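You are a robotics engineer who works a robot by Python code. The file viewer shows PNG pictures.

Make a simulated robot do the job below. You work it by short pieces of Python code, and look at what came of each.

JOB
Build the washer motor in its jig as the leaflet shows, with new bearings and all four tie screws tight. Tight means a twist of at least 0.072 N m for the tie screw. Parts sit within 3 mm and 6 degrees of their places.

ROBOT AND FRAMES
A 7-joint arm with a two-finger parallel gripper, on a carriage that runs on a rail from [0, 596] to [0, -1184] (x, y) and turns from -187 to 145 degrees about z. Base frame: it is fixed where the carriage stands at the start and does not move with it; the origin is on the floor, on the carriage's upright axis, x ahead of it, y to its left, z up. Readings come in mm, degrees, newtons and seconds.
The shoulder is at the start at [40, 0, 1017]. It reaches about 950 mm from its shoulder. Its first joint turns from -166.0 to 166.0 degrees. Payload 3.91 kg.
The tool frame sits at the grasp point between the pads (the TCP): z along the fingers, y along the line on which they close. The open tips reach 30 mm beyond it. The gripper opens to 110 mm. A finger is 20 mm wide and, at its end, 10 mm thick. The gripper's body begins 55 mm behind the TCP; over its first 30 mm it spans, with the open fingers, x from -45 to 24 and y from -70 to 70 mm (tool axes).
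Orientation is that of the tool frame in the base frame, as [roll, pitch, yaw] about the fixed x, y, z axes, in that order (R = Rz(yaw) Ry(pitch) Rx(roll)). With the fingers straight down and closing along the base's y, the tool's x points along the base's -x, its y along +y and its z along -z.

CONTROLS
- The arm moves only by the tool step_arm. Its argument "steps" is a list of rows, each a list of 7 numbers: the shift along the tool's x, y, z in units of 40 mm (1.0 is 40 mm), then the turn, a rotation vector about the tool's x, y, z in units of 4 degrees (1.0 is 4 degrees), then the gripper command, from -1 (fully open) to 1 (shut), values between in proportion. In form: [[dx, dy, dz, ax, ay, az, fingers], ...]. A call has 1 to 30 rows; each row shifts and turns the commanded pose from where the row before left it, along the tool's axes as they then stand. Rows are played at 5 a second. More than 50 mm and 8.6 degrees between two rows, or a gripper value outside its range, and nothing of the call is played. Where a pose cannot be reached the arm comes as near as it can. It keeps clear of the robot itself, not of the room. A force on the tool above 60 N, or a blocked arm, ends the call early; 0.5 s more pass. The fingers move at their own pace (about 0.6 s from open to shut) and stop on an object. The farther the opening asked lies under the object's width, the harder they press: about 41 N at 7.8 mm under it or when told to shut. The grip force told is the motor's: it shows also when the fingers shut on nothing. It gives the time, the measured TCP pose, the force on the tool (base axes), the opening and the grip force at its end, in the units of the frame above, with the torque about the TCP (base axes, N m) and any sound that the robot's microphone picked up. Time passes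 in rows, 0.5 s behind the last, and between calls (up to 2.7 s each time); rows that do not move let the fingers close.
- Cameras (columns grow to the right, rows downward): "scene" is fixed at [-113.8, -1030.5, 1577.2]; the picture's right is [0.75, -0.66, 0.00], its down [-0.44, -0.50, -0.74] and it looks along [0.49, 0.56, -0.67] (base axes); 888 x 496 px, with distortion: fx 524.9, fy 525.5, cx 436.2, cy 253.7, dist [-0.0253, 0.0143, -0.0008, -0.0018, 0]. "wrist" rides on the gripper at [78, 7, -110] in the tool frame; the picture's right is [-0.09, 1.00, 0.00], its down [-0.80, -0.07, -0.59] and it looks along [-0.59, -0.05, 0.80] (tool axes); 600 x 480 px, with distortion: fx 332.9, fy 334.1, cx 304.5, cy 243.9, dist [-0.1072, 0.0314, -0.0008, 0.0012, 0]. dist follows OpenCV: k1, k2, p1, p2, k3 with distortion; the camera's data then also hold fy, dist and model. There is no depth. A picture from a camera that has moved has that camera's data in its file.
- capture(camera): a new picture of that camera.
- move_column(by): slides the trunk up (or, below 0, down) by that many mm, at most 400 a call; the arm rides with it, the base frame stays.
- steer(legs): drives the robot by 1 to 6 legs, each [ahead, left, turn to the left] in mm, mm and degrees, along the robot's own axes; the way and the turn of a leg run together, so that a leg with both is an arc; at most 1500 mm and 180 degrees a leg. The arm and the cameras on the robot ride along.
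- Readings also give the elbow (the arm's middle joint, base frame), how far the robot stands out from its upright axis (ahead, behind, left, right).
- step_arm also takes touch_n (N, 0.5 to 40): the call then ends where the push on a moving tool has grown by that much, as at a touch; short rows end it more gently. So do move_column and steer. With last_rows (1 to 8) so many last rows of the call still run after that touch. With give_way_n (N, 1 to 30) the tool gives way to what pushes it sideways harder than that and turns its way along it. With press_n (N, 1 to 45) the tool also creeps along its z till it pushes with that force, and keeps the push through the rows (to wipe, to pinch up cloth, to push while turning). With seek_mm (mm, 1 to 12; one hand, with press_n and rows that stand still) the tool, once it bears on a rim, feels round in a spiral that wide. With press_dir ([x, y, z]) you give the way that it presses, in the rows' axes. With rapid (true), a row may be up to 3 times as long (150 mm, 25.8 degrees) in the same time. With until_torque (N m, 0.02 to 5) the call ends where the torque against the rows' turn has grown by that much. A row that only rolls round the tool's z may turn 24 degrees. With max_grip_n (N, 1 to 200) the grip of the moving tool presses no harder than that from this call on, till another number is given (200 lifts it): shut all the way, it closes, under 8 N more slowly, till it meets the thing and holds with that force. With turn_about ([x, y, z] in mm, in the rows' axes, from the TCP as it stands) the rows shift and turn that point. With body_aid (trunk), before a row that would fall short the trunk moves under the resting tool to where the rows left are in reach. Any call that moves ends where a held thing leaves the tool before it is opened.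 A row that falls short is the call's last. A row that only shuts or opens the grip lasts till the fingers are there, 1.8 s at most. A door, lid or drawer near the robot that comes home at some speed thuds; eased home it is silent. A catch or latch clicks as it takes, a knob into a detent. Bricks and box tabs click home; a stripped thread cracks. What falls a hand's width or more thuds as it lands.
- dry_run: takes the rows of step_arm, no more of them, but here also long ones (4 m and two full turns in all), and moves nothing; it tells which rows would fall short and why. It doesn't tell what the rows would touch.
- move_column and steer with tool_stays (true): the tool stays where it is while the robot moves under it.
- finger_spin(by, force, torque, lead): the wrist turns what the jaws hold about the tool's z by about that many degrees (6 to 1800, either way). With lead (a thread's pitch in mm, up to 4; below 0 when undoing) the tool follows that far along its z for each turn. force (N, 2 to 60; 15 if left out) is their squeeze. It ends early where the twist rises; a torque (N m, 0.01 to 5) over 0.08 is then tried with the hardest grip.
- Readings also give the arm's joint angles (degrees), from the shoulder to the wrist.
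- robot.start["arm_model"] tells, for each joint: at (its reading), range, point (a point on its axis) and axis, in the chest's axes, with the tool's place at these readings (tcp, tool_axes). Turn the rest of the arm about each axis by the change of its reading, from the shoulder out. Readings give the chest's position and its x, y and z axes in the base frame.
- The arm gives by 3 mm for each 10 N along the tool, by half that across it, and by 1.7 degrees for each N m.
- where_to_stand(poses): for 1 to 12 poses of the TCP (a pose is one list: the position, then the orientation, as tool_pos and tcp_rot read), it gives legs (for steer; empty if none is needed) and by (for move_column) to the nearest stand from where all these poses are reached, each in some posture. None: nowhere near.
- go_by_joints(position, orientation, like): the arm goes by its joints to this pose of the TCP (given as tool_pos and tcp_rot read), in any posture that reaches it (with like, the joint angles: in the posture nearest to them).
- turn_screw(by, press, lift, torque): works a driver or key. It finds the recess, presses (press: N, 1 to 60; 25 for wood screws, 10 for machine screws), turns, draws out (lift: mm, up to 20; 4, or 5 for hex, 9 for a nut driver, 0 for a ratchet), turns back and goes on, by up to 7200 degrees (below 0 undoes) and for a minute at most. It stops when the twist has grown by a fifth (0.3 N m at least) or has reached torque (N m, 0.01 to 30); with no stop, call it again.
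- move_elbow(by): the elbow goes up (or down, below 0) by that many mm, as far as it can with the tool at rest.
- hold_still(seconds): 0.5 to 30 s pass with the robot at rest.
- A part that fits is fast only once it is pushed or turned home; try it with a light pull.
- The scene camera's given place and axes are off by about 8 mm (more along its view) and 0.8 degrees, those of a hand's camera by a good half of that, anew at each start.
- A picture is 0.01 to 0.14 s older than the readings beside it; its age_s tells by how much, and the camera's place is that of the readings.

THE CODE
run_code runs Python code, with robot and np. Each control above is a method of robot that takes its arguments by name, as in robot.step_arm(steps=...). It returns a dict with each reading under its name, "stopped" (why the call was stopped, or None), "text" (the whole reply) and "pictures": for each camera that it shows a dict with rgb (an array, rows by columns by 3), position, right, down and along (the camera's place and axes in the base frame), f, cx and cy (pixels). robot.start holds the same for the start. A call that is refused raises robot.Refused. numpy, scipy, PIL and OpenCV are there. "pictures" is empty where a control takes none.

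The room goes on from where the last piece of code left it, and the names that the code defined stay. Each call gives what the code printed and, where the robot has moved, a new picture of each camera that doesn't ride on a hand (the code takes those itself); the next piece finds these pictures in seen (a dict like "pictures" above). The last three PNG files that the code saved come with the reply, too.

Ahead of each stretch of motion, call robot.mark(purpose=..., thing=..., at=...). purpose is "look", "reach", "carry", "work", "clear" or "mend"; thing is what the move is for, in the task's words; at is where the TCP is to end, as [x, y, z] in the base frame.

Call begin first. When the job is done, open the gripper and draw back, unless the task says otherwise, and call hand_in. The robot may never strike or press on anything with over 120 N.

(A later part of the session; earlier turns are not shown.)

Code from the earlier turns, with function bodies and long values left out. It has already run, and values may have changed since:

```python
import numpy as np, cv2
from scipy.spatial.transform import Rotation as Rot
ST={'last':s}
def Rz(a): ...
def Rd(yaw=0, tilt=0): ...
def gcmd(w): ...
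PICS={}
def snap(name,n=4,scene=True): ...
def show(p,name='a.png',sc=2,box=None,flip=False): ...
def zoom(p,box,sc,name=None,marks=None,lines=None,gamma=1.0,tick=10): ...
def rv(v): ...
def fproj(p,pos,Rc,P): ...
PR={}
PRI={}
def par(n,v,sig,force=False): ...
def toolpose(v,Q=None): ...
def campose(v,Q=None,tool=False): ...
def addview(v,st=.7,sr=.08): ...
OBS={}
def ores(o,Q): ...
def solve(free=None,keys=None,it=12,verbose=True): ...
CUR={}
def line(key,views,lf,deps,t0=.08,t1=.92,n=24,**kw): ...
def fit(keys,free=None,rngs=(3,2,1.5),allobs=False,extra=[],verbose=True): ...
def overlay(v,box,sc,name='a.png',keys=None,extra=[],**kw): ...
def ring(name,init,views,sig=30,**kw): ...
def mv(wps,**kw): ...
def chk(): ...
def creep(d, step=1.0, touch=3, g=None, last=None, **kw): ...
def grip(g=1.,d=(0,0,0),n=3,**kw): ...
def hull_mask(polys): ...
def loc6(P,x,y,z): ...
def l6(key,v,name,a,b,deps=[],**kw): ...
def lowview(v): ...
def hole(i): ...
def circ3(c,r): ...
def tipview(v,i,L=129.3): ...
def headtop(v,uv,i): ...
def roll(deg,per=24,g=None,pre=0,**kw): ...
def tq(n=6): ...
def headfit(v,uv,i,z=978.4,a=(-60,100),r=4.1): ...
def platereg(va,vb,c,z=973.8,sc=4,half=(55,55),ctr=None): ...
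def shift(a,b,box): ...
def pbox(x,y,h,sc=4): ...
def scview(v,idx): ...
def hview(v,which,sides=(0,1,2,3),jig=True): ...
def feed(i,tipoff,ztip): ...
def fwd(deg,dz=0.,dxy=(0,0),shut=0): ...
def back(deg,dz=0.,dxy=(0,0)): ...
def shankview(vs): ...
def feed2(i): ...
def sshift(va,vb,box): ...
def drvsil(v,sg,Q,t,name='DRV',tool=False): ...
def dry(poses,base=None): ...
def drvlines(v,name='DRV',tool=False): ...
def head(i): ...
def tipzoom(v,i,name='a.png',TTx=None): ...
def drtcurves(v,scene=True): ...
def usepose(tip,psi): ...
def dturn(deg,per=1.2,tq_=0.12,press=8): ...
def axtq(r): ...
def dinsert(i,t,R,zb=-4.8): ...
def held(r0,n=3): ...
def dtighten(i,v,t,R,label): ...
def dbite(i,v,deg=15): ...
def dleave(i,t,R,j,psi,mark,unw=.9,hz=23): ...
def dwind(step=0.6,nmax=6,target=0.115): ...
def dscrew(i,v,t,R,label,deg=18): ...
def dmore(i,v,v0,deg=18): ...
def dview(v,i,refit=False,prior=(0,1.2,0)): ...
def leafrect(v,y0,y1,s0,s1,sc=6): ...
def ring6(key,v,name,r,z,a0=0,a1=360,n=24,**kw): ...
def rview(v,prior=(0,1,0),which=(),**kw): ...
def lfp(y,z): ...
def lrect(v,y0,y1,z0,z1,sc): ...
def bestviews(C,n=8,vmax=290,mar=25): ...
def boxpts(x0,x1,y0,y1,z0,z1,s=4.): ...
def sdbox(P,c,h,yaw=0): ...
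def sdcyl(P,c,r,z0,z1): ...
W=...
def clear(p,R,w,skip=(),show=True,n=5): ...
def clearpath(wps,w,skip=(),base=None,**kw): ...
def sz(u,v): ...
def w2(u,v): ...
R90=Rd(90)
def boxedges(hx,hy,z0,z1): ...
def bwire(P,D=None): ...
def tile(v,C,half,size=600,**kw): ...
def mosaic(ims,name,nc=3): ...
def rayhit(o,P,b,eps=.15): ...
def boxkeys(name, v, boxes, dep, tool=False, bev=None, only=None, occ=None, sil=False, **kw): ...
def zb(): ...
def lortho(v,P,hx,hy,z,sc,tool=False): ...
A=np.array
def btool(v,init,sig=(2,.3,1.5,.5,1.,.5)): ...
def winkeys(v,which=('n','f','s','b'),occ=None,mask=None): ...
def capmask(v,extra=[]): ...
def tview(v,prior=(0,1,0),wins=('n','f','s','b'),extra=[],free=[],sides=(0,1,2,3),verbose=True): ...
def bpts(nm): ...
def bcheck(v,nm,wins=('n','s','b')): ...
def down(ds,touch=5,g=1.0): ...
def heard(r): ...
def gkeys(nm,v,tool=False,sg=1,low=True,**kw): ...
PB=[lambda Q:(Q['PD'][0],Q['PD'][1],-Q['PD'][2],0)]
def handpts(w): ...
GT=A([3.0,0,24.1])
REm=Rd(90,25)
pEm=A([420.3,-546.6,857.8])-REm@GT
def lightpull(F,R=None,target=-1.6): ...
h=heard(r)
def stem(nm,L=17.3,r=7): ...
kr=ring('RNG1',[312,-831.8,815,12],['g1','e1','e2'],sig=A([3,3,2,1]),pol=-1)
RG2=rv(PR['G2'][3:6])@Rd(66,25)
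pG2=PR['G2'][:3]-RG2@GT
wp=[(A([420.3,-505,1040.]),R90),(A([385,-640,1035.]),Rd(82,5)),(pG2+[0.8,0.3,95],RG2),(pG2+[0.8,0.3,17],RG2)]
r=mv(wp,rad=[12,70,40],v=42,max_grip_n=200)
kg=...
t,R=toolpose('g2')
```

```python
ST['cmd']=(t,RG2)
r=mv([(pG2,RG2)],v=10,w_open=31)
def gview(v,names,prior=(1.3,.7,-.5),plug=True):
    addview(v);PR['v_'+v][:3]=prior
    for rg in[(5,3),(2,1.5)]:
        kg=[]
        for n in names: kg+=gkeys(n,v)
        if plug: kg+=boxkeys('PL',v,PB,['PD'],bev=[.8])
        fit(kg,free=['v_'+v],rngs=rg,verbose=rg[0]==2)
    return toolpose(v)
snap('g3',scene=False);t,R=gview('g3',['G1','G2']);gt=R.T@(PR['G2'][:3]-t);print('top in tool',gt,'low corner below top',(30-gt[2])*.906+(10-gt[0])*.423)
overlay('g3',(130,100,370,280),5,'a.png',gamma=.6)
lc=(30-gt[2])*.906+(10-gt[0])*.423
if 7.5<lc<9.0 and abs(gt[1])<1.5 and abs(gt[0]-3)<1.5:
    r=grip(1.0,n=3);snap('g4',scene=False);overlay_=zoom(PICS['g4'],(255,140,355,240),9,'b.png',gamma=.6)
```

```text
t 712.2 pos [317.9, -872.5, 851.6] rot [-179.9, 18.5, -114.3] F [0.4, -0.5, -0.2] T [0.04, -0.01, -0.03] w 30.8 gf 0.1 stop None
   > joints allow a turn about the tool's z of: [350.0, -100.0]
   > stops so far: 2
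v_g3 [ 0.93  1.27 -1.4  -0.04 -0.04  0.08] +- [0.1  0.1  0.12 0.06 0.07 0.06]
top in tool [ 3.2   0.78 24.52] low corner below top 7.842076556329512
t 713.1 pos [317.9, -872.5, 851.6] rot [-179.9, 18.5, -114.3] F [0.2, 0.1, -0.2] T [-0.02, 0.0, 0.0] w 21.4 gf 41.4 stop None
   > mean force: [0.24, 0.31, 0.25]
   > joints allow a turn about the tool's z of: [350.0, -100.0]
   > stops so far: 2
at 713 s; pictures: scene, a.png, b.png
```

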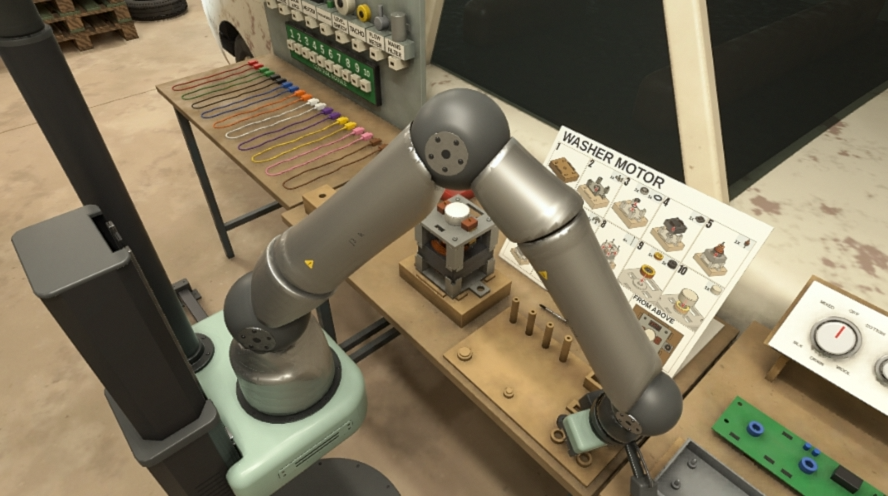

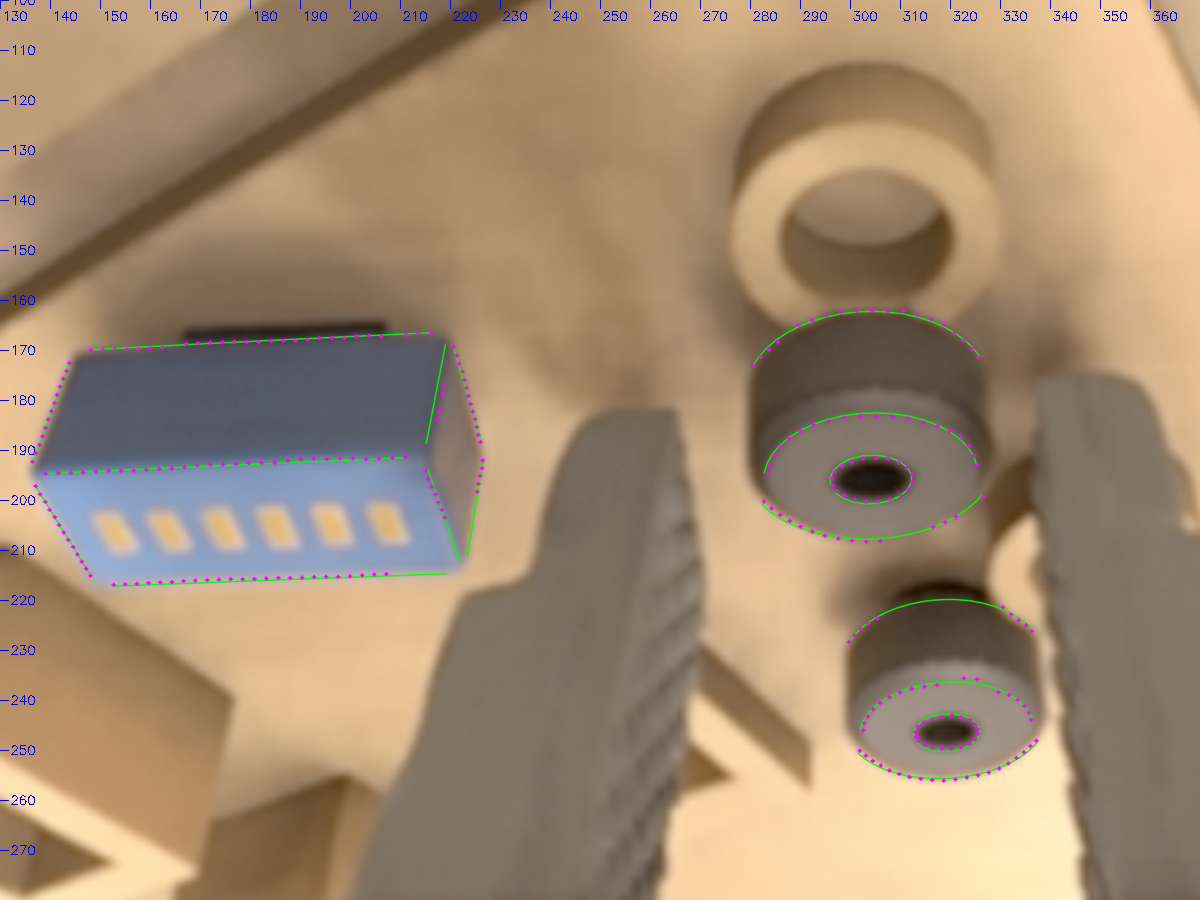

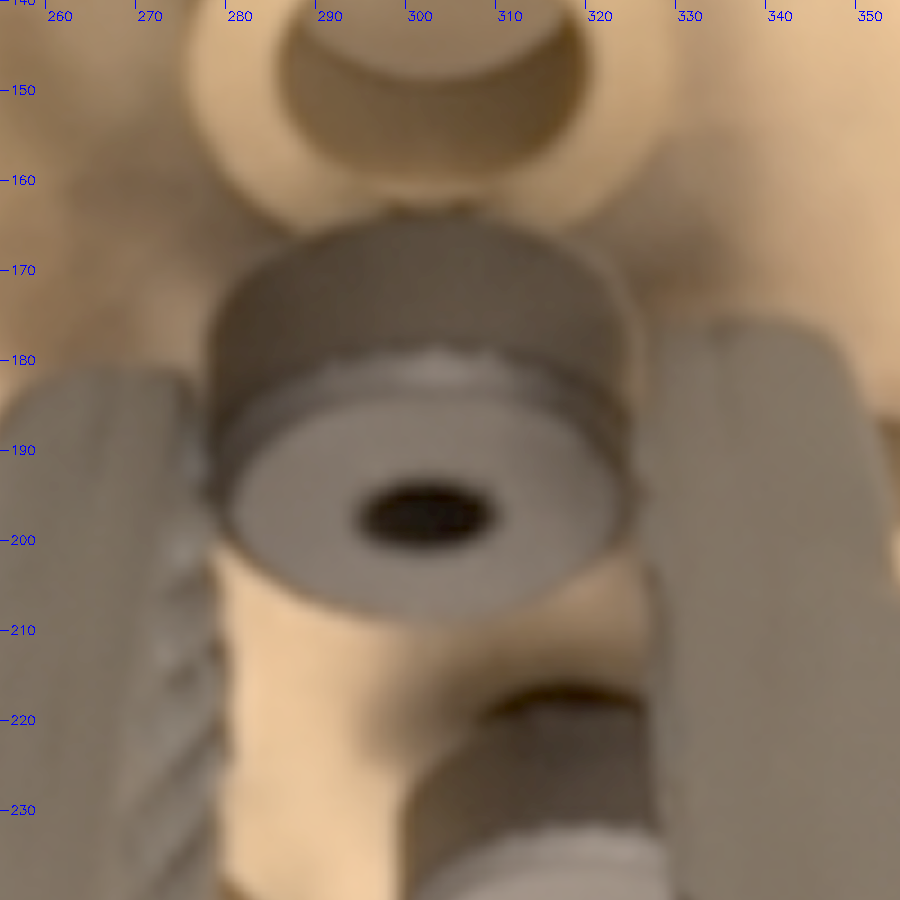

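```python
W.pop('g2')
t,_=toolpose('g3');ST['cmd']=(t,RG2)
wp=[(t+[0,0,70],RG2),(A([400,-650,948.]),Rd(86,24)),(pEm+[0,-4,50],REm),(pEm+[0,-3,16],REm)]
clearpath(wp,22,rad=[40,50,25])
robot.mark(purpose='carry',thing='grommet',at=[float(x) for x in pEm])
r=mv(wp,rad=[40,50,25],v=34);print(heard(r))
snap('g5');chk()
show(PICS['g5'],'a.png',2)
```

```text
motor (6.4, 'tip', [420.0, -557.0, 897.0])
   rings (13.6, 'tip', [318.0, -871.0, 861.0])
   plug (15.2, 'tip', [318.0, -871.0, 861.0])
   ears (17.2, 'tip', [420.0, -557.0, 897.0])
   g1 (20.0, 'tip', [318.0, -871.0, 861.0])
   board (21.0, 'tip', [318.0, -871.0, 861.0])
t 716.6 pos [421.2, -558.5, 899.3] rot [180.0, 25.0, -90.2] F [0.0, -0.2, -0.4] T [0.02, 0.02, 0.0] w 21.4 gf 40.9 stop None
   > joints allow a turn about the tool's z of: [340.0, -40.0]
   > stops so far: 2
[]
  cmd [ 420.3  -557.07  896.91] pic-cmd [ 0.49 -1.13  2.14] rot [-0.01  0.05  0.03] read-cmd [ 0.9  -1.43  2.39]
at 717 s; pictures: scene, a.png
```

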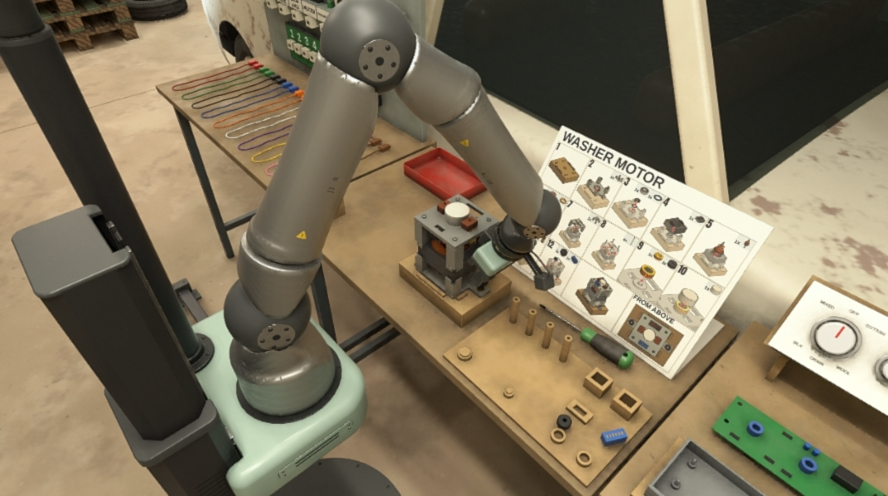

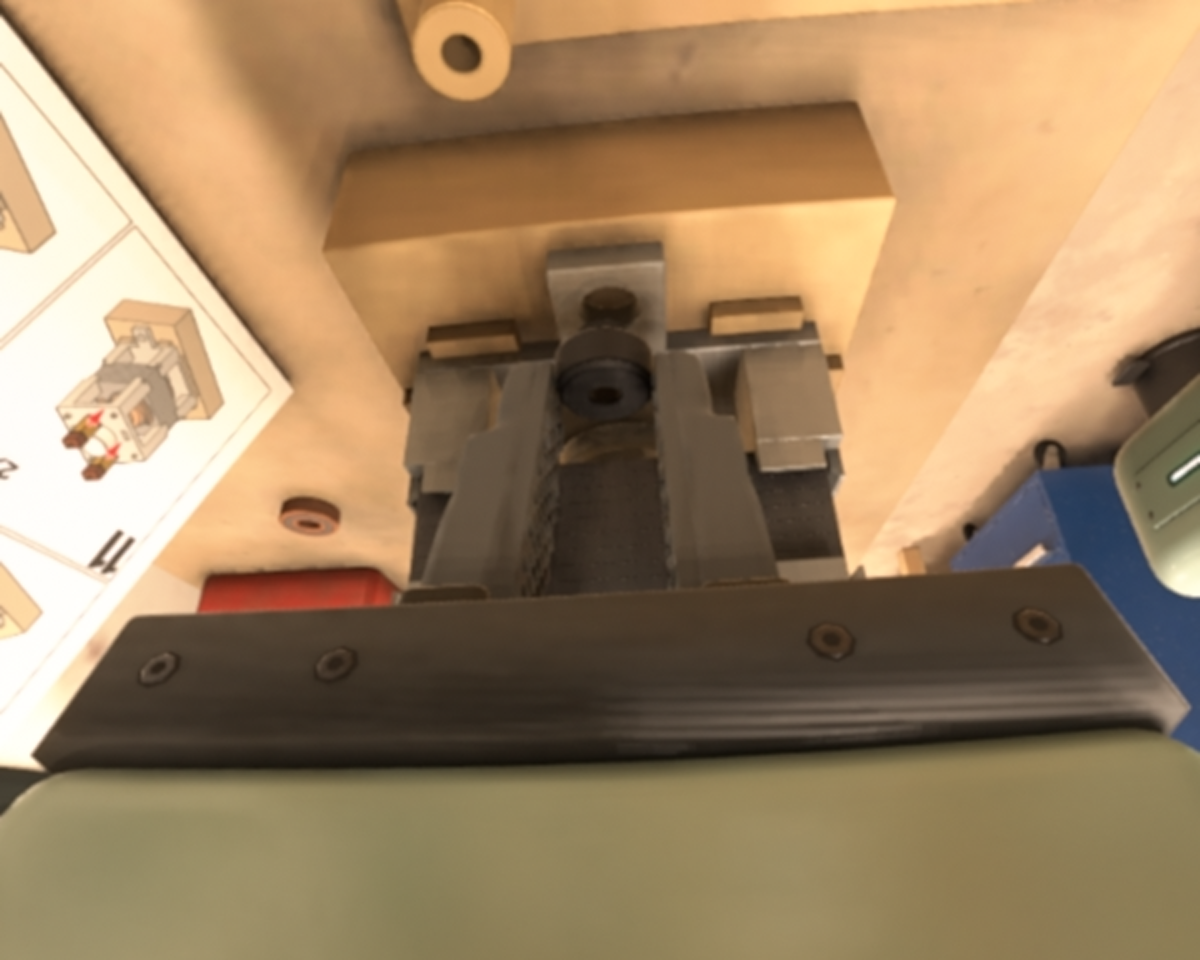

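```python
par('ED',[7.6,13.6,13.3,6.5],[.3,.3,.5,.5],force=True)
par('EM',[420.3,-546.6,848.2,0,0,-.1],A([1,1,.3,.02,.02,.3]),force=True)
def ekeys(nm,v,sg,mask=None,low=False):
    # sg=-1: ear at -y, +1: ear at +y
    ks=ring6(nm+'h',v,nm,lambda Q:Q['ED'][0],0,n=30,dep=['ED'],mask=mask)
    for s in(-1,1): ks+=l6(nm+'s%d'%(s>0),v,nm,lambda Q,s=s:(s*Q['ED'][1],sg*Q['ED'][2],0),lambda Q,s=s:(s*Q['ED'][1],-sg*12,0),['ED'],n=14,mask=mask)
    ks+=l6(nm+'e',v,nm,lambda Q:(-Q['ED'][1],sg*Q['ED'][2],0),lambda Q:(Q['ED'][1],sg*Q['ED'][2],0),['ED'],n=14,mask=mask)
    if low: ks+=l6(nm+'b',v,nm,lambda Q:(-Q['ED'][1],sg*Q['ED'][2],-Q['ED'][3]),lambda Q:(Q['ED'][1],sg*Q['ED'][2],-Q['ED'][3]),['ED'],n=14,mask=mask)
    return ks
def jkeys(v,sg,mask=None,bottom=True):
    J=lambda Q,a,b,z=None:A([Q['JIG'][0],Q['JIG'][1],Q['JIG'][2] if z is None else z])+Rz(Q['JIG'][3])@A([a*Q['JIG'][4],b*Q['JIG'][5],0])
    ks=line('jE',[v],lambda Q:(J(Q,-1,sg),J(Q,1,sg)),['JIG'],n=30,mask=mask,t0=.03,t1=.97)
    for s in(-1,1): ks+=line('jS%d'%(s>0),[v],lambda Q,s=s:(J(Q,s,sg),J(Q,s,sg*.45)),['JIG'],n=20,mask=mask)
    if bottom:
        ks+=line('jB',[v],lambda Q:(J(Q,-1,sg,799.6),J(Q,1,sg,799.6)),['JIG'],n=30,mask=mask,t0=.03,t1=.97,sig=1.)
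        for s in(-1,1): ks+=line('jV%d'%(s>0),[v],lambda Q,s=s:(J(Q,s,sg),J(Q,s,sg,799.6)),['JIG'],n=14,mask=mask)
    return ks
ke=[]
for v in('f3','f4','f5','f6','f8','f10','m10'): ke+=ekeys('EM',v,-1)
fit(ke,free=['EM','ED'],rngs=(3,2,1.5))
kj=[]
for v in('f3','f4','f6','f8'): kj+=jkeys(v,-1,bottom=False)
J0=PR['JIG'].copy();PRI['JIG']=(J0.copy(),A([1,1,.1,.2,.1,.1]));fit(kj,free=['JIG'],rngs=(3,2,1.5));print(J0)
mosaic([tile(v,PR['EM'][:3]+[0,5,0],75,600,keys=ke+kj) for v in('f3','f6','m10')],'a.png')
v='g5';addview(v);PR['v_'+v][:3]=(.3,1,0)
def gmask(v,nm):
    P=np.vstack([PR[nm][:3]+(rv(PR[nm][3:6])@circ3([0,0,z],r).T).T for z,r in((0,11.8),(10,11.8),(17.3,7.2))])
    return hull_mask([cv2.convexHull(fproj(PICS[v],*campose(v,None,True),P).astype(np.float32))[:,0]])
par('GTa',[3.2,0,24.5,0,25,0],A([1.5,.3,.7,1,4,.01]),force=True)
def gtool(v,nm,init,sig=(1.5,.3,.7,1,4,.01)):
    if 'v_'+v not in PR: addview(v)
    par(nm,init,A(sig),force=True)
    for rg in[(3,2),(1.5,1.5)]:
        ks=gkeys(nm,v,tool=True,sg=-1,mask='none',thr=2);fit(ks,free=[nm],rngs=rg,verbose=rg[0]==1.5)
    return ks
k4=gtool('g4','GTg4',[3.2,0,24.5,0,25,0]);k5=gtool('g5','GTg5',PR['GTg4'].copy())
for rg in[(5,3),(2,1.5)]:
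    ks=ekeys('EM',v,-1,mask=gmask(v,'GTg5'),low=True)+jkeys(v,-1);fit(ks,free=['v_'+v],rngs=rg)
t,R=toolpose(v);print(t,np.degrees(Rot.from_matrix(R@REm.T).as_rotvec()))
for nm in('GTg4','GTg5'): print(nm,'stem end rel. hole',t+R@loc6(PR[nm],0,0,17.3)-PR['EM'][:3],'top',t+R@PR[nm][:3]-PR['EM'][:3])
overlay(v,(150,40,460,230),5,'b.png',gamma=.6);overlay(v,(260,110,350,220),9,'c.png',gamma=.45);
```

```text
EM [ 419.78 -546.22  848.43   -0.      0.     -0.19] +- [0.04 0.08 0.27 0.02 0.02 0.2 ]
ED [ 7.81 13.32 13.35  6.5 ] +- [0.05 0.04 0.09 0.5 ]
JIG [ 419.79 -471.94  839.88    0.06   67.59   94.5 ] +- [0.12 0.12 0.1  0.09 0.05 0.1 ]
[ 419.89 -473.49  839.89   -0.04   67.64   94.51]
GTg4 [ 2.52 -0.08 24.5   0.17 25.47 -0.  ] +- [0.29 0.09 0.55 0.64 0.6  0.01]
GTg5 [ 2.23 -0.09 24.68  0.13 26.2  -0.  ] +- [0.28 0.09 0.55 0.63 0.64 0.01]
v_g5 [ 0.57  2.22  0.23 -0.04  0.   -0.03] +- [0.11 0.14 0.13 0.08 0.07 0.07]
v_g5 [ 0.6   1.94 -0.13 -0.01 -0.04 -0.02] +- [0.11 0.12 0.1  0.07 0.07 0.07]
[ 421.38 -556.26  898.92] [-0.01  0.01  0.01]
GTg4 stem end rel. hole [ 1.73 -2.13  9.92] top [ 1.68 -1.98 27.22]
GTg5 stem end rel. hole [ 1.73 -2.    9.88] top [ 1.69 -1.64 27.18]
at 717 s; pictures: a.png, b.png, c.png
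```

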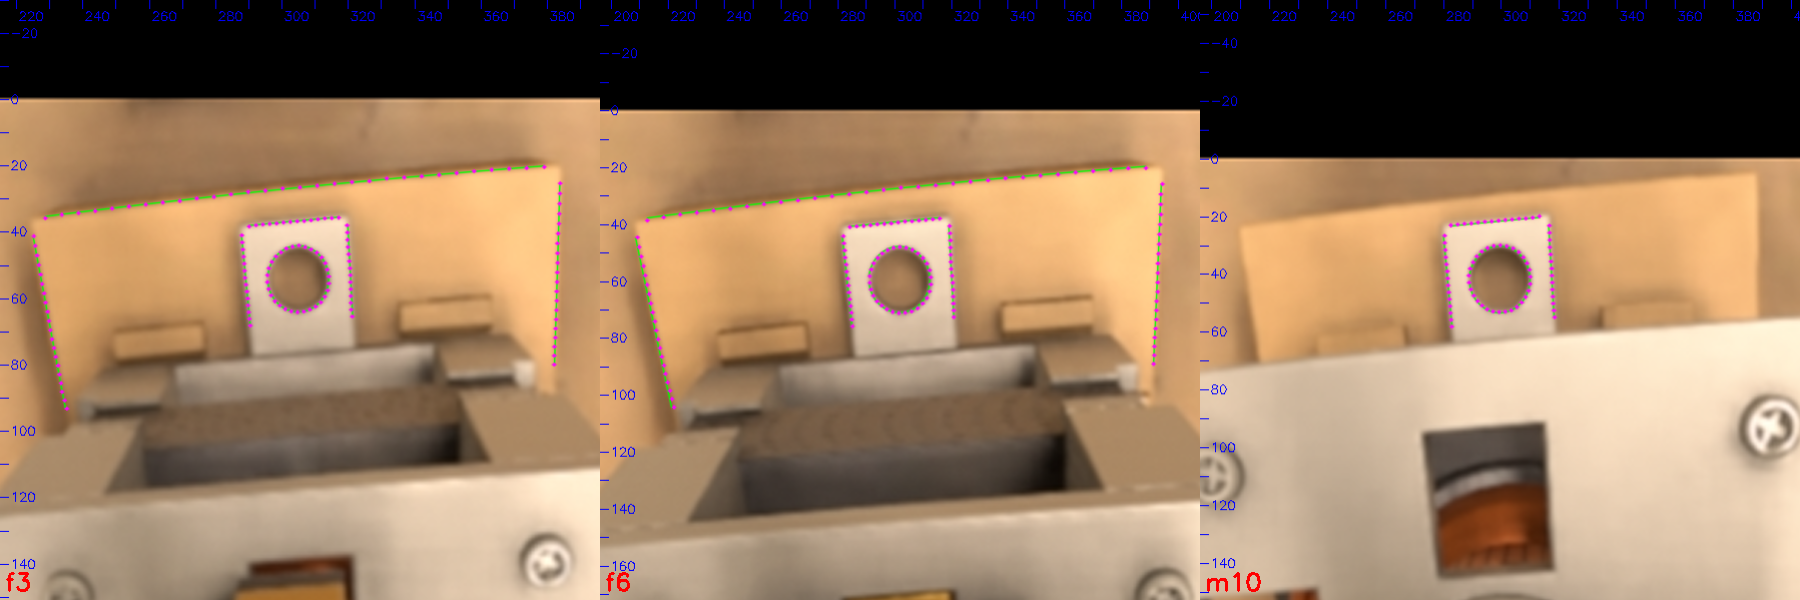

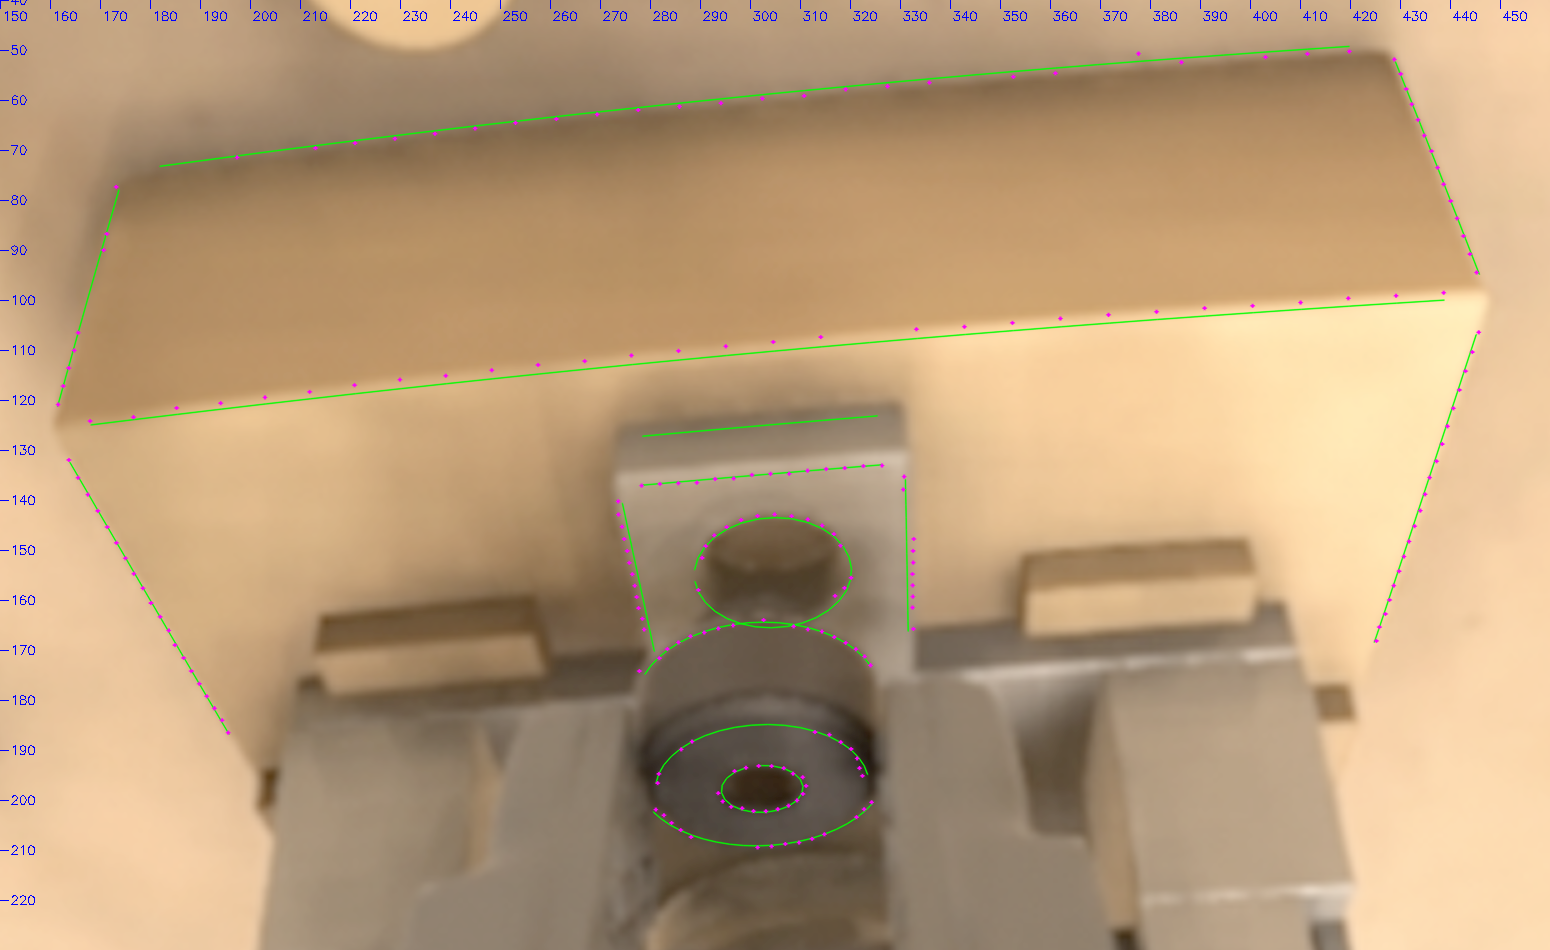

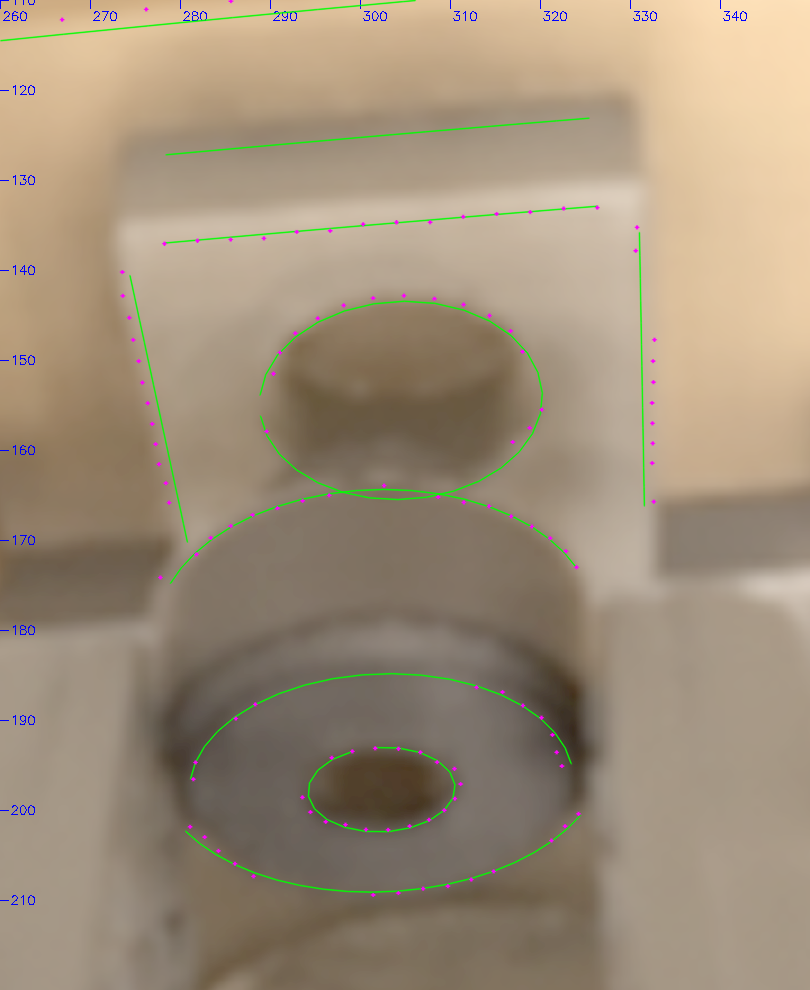

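```python
def enh(v,box,sc,name=None,lo=1,hi=99,lines=None):
    p=dict(PICS[v]);x0,y0,x1,y1=box;c=p['rgb'][y0:y1,x0:x1].astype(float);a,b=np.percentile(c,lo),np.percentile(c,hi)
    p['rgb']=(255*np.clip((p['rgb'].astype(float)-a)/(b-a),0,1)**.75).astype(np.uint8)
    return zoom(p,box,sc,name,lines=lines,tick=5)
enh('g5',(265,112,340,180),14,'a.png')
g=PICS['g5']['rgb'].astype(float).mean(2)
print('col 303',[(r,int(g[r,301:307].mean())) for r in range(118,168)])
print('row 153',[(c,int(g[152:156,c].mean())) for c in range(272,336)])
enh('f6',(275,30,330,92),16,'b.png');
```

```text
col 303 [(118, 95), (119, 91), (120, 87), (121, 83), (122, 76), (123, 67), (124, 67), (125, 70), (126, 73), (127, 76), (128, 80), (129, 82), (130, 84), (131, 89), (132, 108), (133, 128), (134, 130), (135, 118), (136, 113), (137, 110), (138, 104), (139, 99), (140, 98), (141, 97), (142, 90), (143, 74), (144, 57), (145, 51), (146, 50), (147, 48), (148, 45), (149, 42), (150, 39), (151, 36), (152, 35), (153, 33), (154, 28), (155, 24), (156, 24), (157, 24), (158, 26), (159, 31), (160, 35), (161, 37), (162, 42), (163, 49), (164, 44), (165, 42), (166, 43), (167, 42)]
row 153 [(272, 56), (273, 57), (274, 58), (275, 61), (276, 70), (277, 79), (278, 82), (279, 83), (280, 82), (281, 80), (282, 79), (283, 78), (284, 77), (285, 76), (286, 74), (287, 72), (288, 69), (289, 66), (290, 58), (291, 46), (292, 35), (293, 29), (294, 27), (295, 27), (296, 29), (297, 30), (298, 31), (299, 33), (300, 35), (301, 32), (302, 30), (303, 29), (304, 29), (305, 30), (306, 31), (307, 33), (308, 32), (309, 32), (310, 30), (311, 29), (312, 28), (313, 27), (314, 27), (315, 28), (316, 34), (317, 42), (318, 52), (319, 59), (320, 64), (321, 69), (322, 73), (323, 77), (324, 82), (325, 87), (326, 94), (327, 99), (328, 103), (329,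 107), (330, 107), (331, 108), (332, 112), (333, 119), (334, 123), (335, 124)]
at 717 s; pictures: a.png, b.png
```

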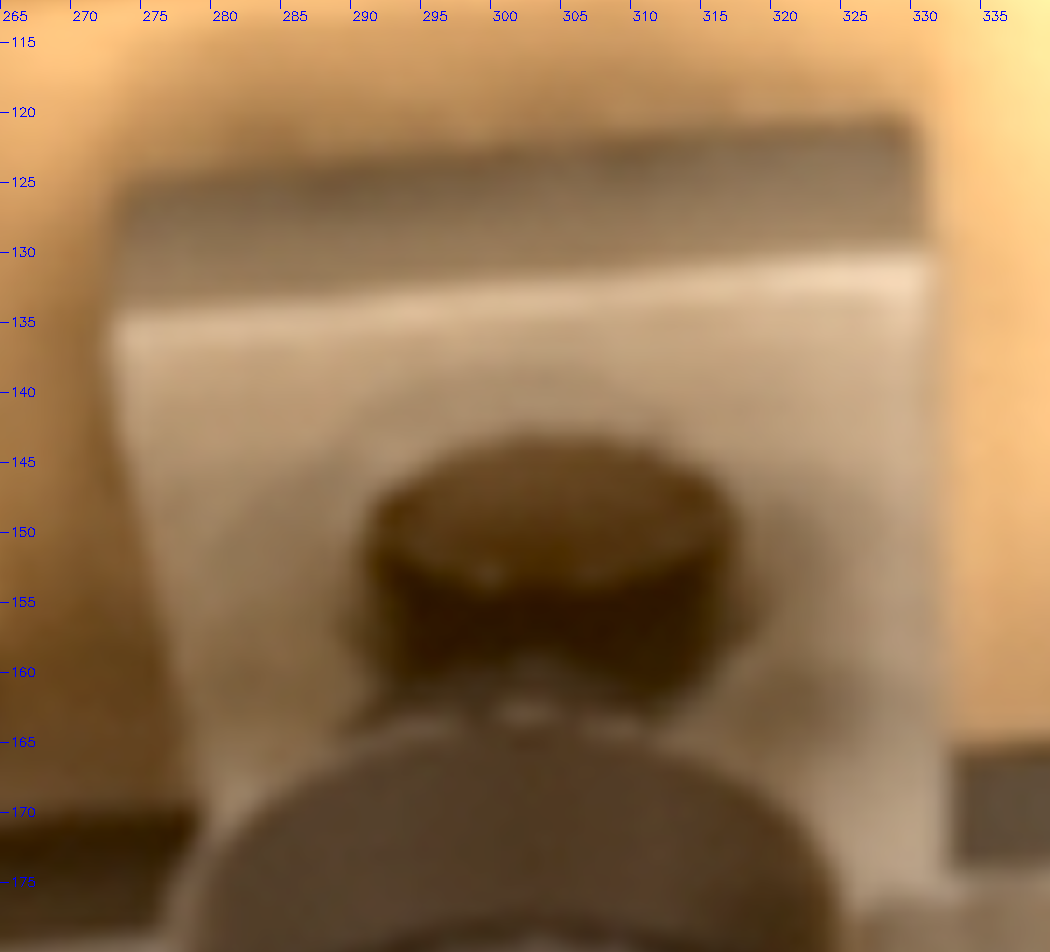

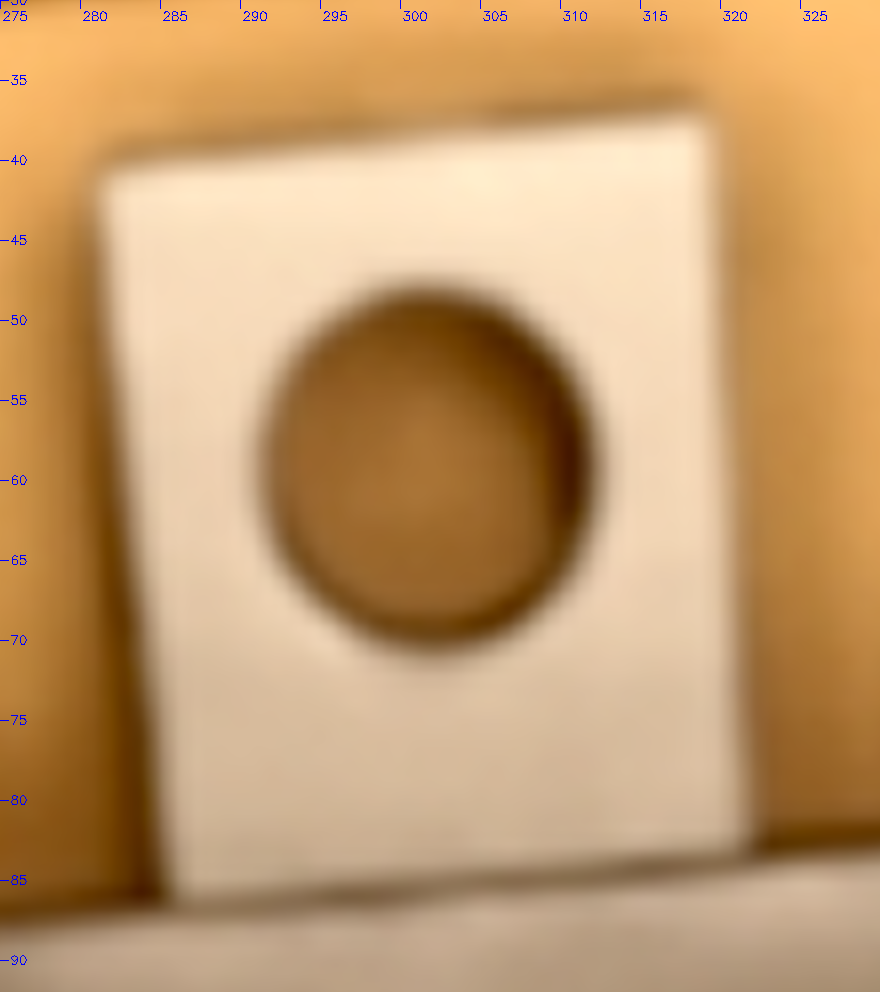

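```python
PR['JIG'][:]=J0;PRI['JIG']=(J0.copy(),A([.3,.3,.1,.1,.1,.1]))
def ekeys2(nm,v,sg,mask=None):
    for k in [k for k in CUR if k[1]==v and k[0][:2]==nm]: CUR.pop(k);OBS.pop(k,None)
    ks=[]
    for s in(-1,1): ks+=l6(nm+'s%d'%(s>0),v,nm,(s*13.55,sg*13.3,-.3),(s*13.55,-sg*10,-.3),n=14,mask=mask)
    # end face: dark->bright at the start of the bevel, and its foot
    ks+=l6(nm+'e',v,nm,(sg*13.3,sg*13.6,-.5),(-sg*13.3,sg*13.6,-.5),n=14,mask=mask,pol=POL)
    ks+=l6(nm+'b',v,nm,(sg*13.3,sg*13.6,-7.8),(-sg*13.3,sg*13.6,-7.8),n=14,mask=mask,pol=-POL,sig=1.)
    return ks
v='g5'
a=fproj(PICS[v],*campose(v),A([loc6(PR['EM'],-13.3,-13.6,0),loc6(PR['EM'],13.3,-13.6,0)]));tg=a[1]-a[0];POL=int(np.sign(tg[0]));print(POL)
for rg in[(4,3),(2,1.5)]:
    ks=ekeys2('EM',v,-1,mask=gmask(v,'GTg5'))+jkeys(v,-1);fit(ks,free=['v_'+v],rngs=rg)
t,R=toolpose(v);print(t,np.degrees(Rot.from_matrix(R@REm.T).as_rotvec()))
for nm in('GTg4','GTg5'): print(nm,'stem end rel. hole',t+R@loc6(PR[nm],0,0,17.3)-PR['EM'][:3],'top',t+R@PR[nm][:3]-PR['EM'][:3])
ks2=ekeys2('EM',v,-1,mask=gmask(v,'GTg5'))+jkeys(v,-1);PRI['EM']=(PR['EM'].copy(),A([.7,.7,.15,.02,.02,.3]));E0=PR['EM'].copy();fit(ks2,free=['v_'+v,'EM'],rngs=(2,1.5))
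t,R=toolpose(v)
for nm in('GTg4','GTg5'): print(nm,'stem end rel. hole',t+R@loc6(PR[nm],0,0,17.3)-PR['EM'][:3],'top',t+R@PR[nm][:3]-PR['EM'][:3])
def gstem(nm,v,r=6.7,L=17.3):
    t,R=toolpose(v);P=PR[nm];return t+(R@(P[:3]+(rv(P[3:6])@circ3([0,0,L],r).T).T).T).T
overlay(v,(150,40,460,230),5,'b.png',gamma=.6,extra=[circ3(PR['EM'][:3],7.8),gstem('GTg5',v)]);overlay(v,(260,110,350,220),9,'c.png',gamma=.45,extra=[circ3(PR['EM'][:3],7.8),circ3(PR['EM'][:3]-[0,0,8],7.2),gstem('GTg5',v)]);
```

```text
-1
v_g5 [ 0.5   0.75  0.27 -0.05 -0.01 -0.03] +- [0.12 0.14 0.14 0.08 0.07 0.07]
v_g5 [ 0.62  0.16 -0.26  0.   -0.05  0.02] +- [0.11 0.14 0.12 0.08 0.07 0.07]
[ 421.41 -558.04  898.78] [-0.01 -0.    0.05]
GTg4 stem end rel. hole [ 1.76 -3.9   9.78] top [ 1.71 -3.76 27.08]
GTg5 stem end rel. hole [ 1.76 -3.78  9.74] top [ 1.72 -3.42 27.04]
v_g5 [ 0.63  0.04 -0.38  0.03 -0.04  0.  ] +- [0.13 0.13 0.12 0.08 0.07 0.07]
EM [ 420.01 -546.22  848.49   -0.     -0.     -0.12] +- [0.12 0.7  0.15 0.02 0.02 0.29]
GTg4 stem end rel. hole [ 1.53 -4.    9.61] top [ 1.48 -3.87 26.91]
GTg5 stem end rel. hole [ 1.53 -3.88  9.57] top [ 1.49 -3.52 26.87]
at 717 s; pictures: b.png, c.png
```

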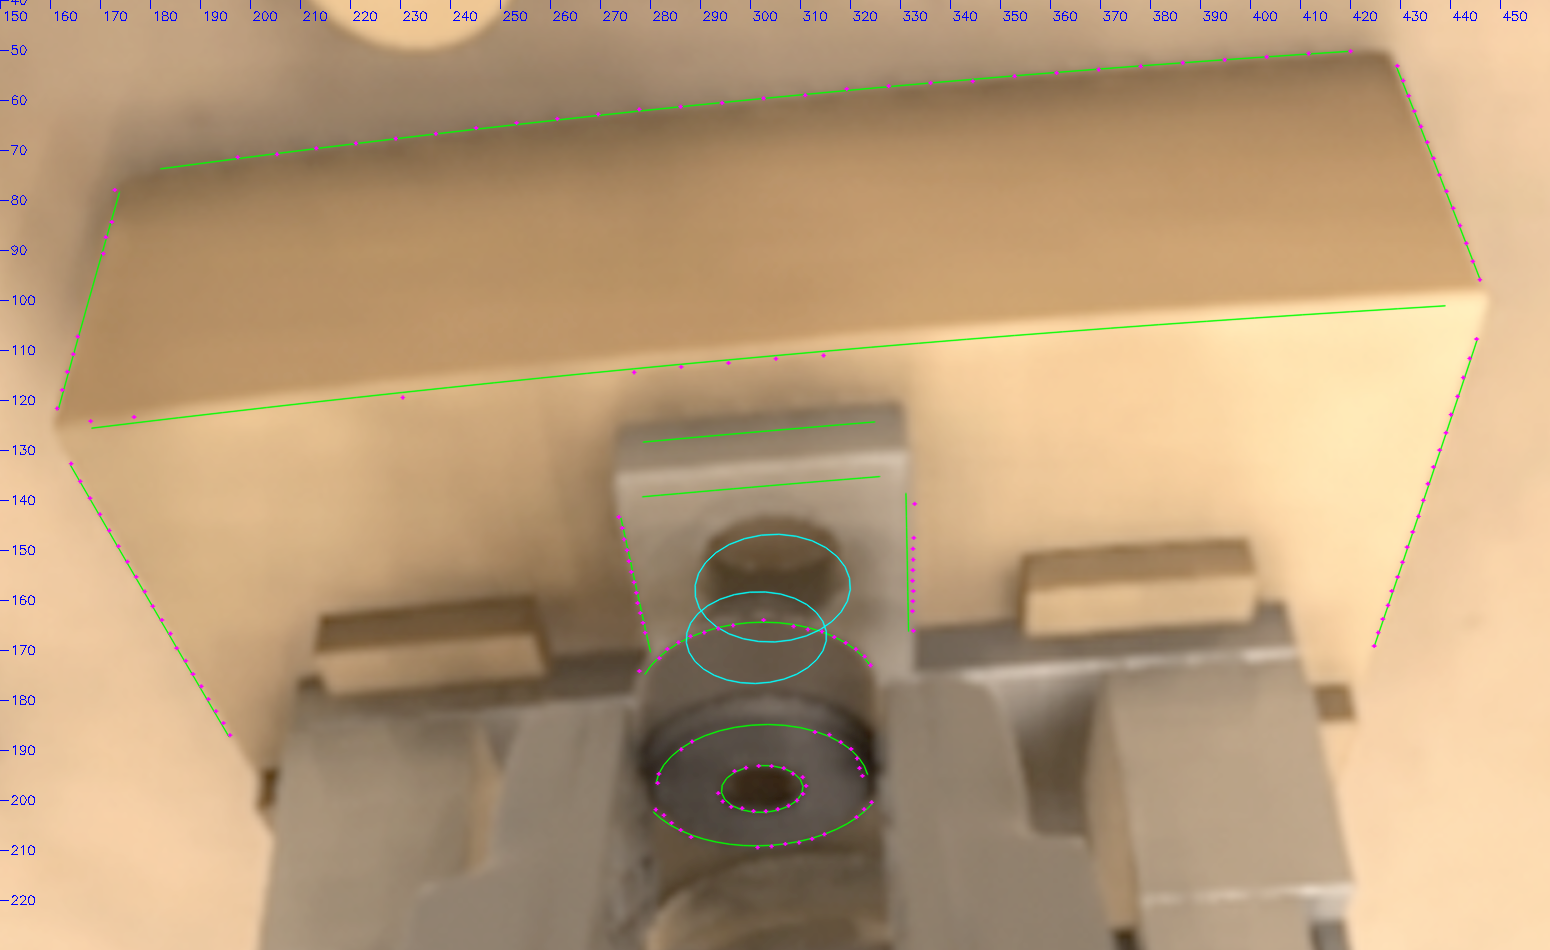

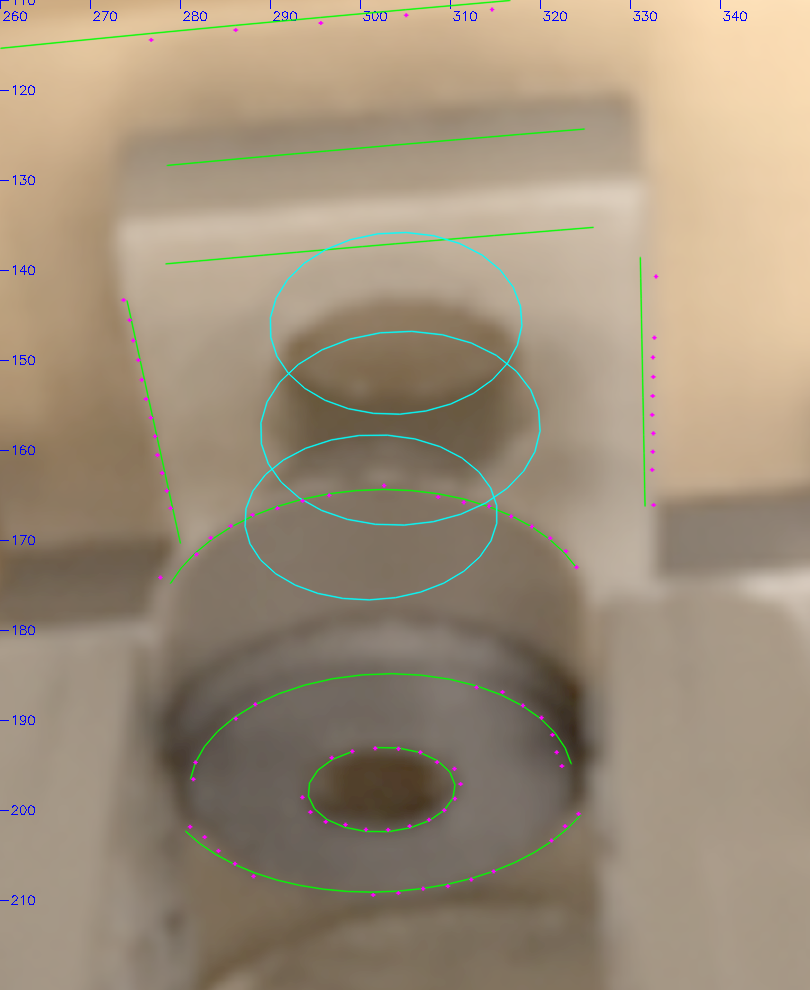

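```python
PR['EM'][:]=E0
def ekeys2(nm,v,sg,mask=None):
    for k in [k for k in CUR if k[1]==v and (k[0][:2]==nm or k[0][0]=='j')]: CUR.pop(k);OBS.pop(k,None)
    ks=[]
    for s in(-1,1): ks+=l6(nm+'s%d'%(s>0),v,nm,(s*13.7,sg*13.3,-.3),(s*13.7,-sg*10,-.3),n=14,mask=mask)
    ks+=l6(nm+'e',v,nm,(sg*13.3,sg*13.6,-.6),(-sg*13.3,sg*13.6,-.6),n=14,mask=mask,pol=POL,sig=.7)
    ks+=l6(nm+'b',v,nm,(sg*13.3,sg*13.6,-7.5),(-sg*13.3,sg*13.6,-7.5),n=14,mask=mask,pol=-POL,sig=1.,thr=2.5)
    a=90*sg;ks+=ring6(nm+'h',v,nm,7.5,-.2,a0=a-45,a1=a+45,n=12,mask=mask,sig=.7)
    return ks+[k for k in jkeys(v,sg) if k[0][1] in 'SV']
v='g5';PR['v_g5'][:]=(.6,2.6,.6,0,0,0);PRI['v_g5']=(A([.5,1.5,0,0,0,0]),A([.8,.8,.8,.08,.08,.08]))
for rg in[(3,2),(2,1.5)]:
    ks=ekeys2('EM',v,-1,mask=gmask(v,'GTg5'));fit(ks,free=['v_'+v],rngs=rg)
print({k[0]:(len(OBS[k]['uv']),round(float(np.mean(ores(OBS[k],PR))),2)) for k in ks if k in OBS})
t,R=toolpose(v);print(t,np.degrees(Rot.from_matrix(R@REm.T).as_rotvec()))
for nm in('GTg4','GTg5'): print(nm,'stem end rel. hole',t+R@loc6(PR[nm],0,0,17.3)-PR['EM'][:3],'top',t+R@PR[nm][:3]-PR['EM'][:3])
overlay(v,(260,110,350,220),9,'c.png',gamma=.45,extra=[circ3(PR['EM'][:3],7.8),circ3(PR['EM'][:3]-[0,0,8],7.3),gstem('GTg5',v,6)]);
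```

```text
v_g5 [ 0.64  2.78 -0.28  0.02 -0.02  0.01] +- [0.11 0.17 0.13 0.08 0.07 0.08]
v_g5 [ 0.65  2.76 -0.25  0.02 -0.02  0.  ] +- [0.11 0.17 0.13 0.08 0.07 0.08]
{'EMs0': (14, 0.49), 'EMs1': (14, -0.42), 'EMe': (14, -0.2), 'EMb': (14, 0.03), 'EMh': (12, 0.25), 'jS0': (20, -0.0), 'jS1': (20, 0.13), 'jV1': (3, 1.45)}
[ 421.44 -555.44  898.79] [0.01 0.03 0.03]
GTg4 stem end rel. hole [ 1.76 -1.29  9.8 ] top [ 1.72 -1.16 27.09]
GTg5 stem end rel. hole [ 1.76 -1.17  9.76] top [ 1.73 -0.81 27.05]
at 717 s; pictures: c.png
```

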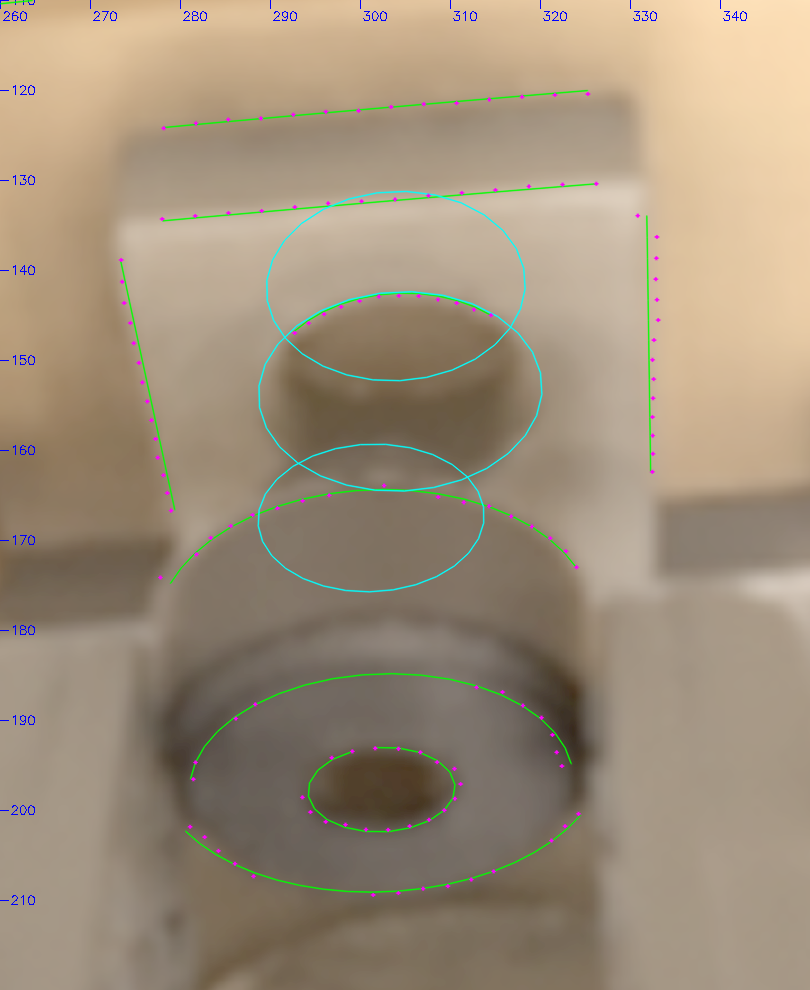

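```python
ST['cmd']=(t,REm)
r=creep((-1.7,1.2,-7.8),step=2,touch=3)
def gcheck(v,ear,sg,nm,Rn,prior=(.6,2.5,0),sc=False):
    snap(v,scene=sc);addview(v);PR['v_'+v][:3]=prior;PRI['v_'+v]=(A([*prior,0,0,0],float),A([.9,.9,.9,.08,.08,.08]))
    for rg in[(4,2.5),(2,1.5)]:
        ks=ekeys2(ear,v,sg,mask=gmask(v,nm));fit(ks,free=['v_'+v],rngs=rg,verbose=rg[0]==2)
    print({k[0]:(len(OBS[k]['uv']),round(float(np.mean(ores(OBS[k],PR))),2)) for k in ks if k in OBS})
    gtool(v,'GT'+v,PR[nm].copy(),sig=(.8,.3,.4,1,4,.01))
    t,R=toolpose(v);print('tool',t,np.degrees(Rot.from_matrix(R@Rn.T).as_rotvec()))
    for n in(nm,'GT'+v): print(n,'stem end rel. hole',t+R@loc6(PR[n],0,0,17.3)-PR[ear][:3],'top',t+R@PR[n][:3]-PR[ear][:3])
    overlay(v,(255,120,355,225),9,'c.png',gamma=.45,extra=[circ3(PR[ear][:3],7.8),gstem(nm,v,6)]);return t,R
t,R=gcheck('g6','EM',-1,'GTg5',REm)
```

```text
t 718.0 pos [420.8, -557.7, 891.1] rot [-179.9, 25.0, -90.2] F [0.7, -0.3, -0.8] T [0.02, -0.01, -0.04] w 21.4 gf 41.0 stop None
   > joints allow a turn about the tool's z of: [340.0, -130.0]
   > stops so far: 2
v_g6 [ 0.09  2.51  0.46  0.01 -0.03  0.01] +- [0.09 0.17 0.12 0.08 0.07 0.08]
{'EMs0': (10, 0.08), 'EMs1': (11, -0.34), 'EMe': (14, -0.23), 'EMb': (14, 0.05), 'EMh': (12, 0.54), 'jS0': (20, 0.01), 'jS1': (20, 0.18), 'jV1': (2, 1.49)}
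GTg6 [ 2.09 -0.08 24.83 -0.68 26.25  0.  ] +- [0.19 0.09 0.36 0.7  0.78 0.01]
tool [ 420.21 -554.24  890.62] [ 0.06  0.02 -0.08]
GTg5 stem end rel. hole [0.56 0.07 1.59] top [ 0.53  0.41 18.89]
GTg6 stem end rel. hole [0.32 0.24 1.52] top [ 0.52  0.6  18.82]
at 718 s; pictures: scene, c.png
```

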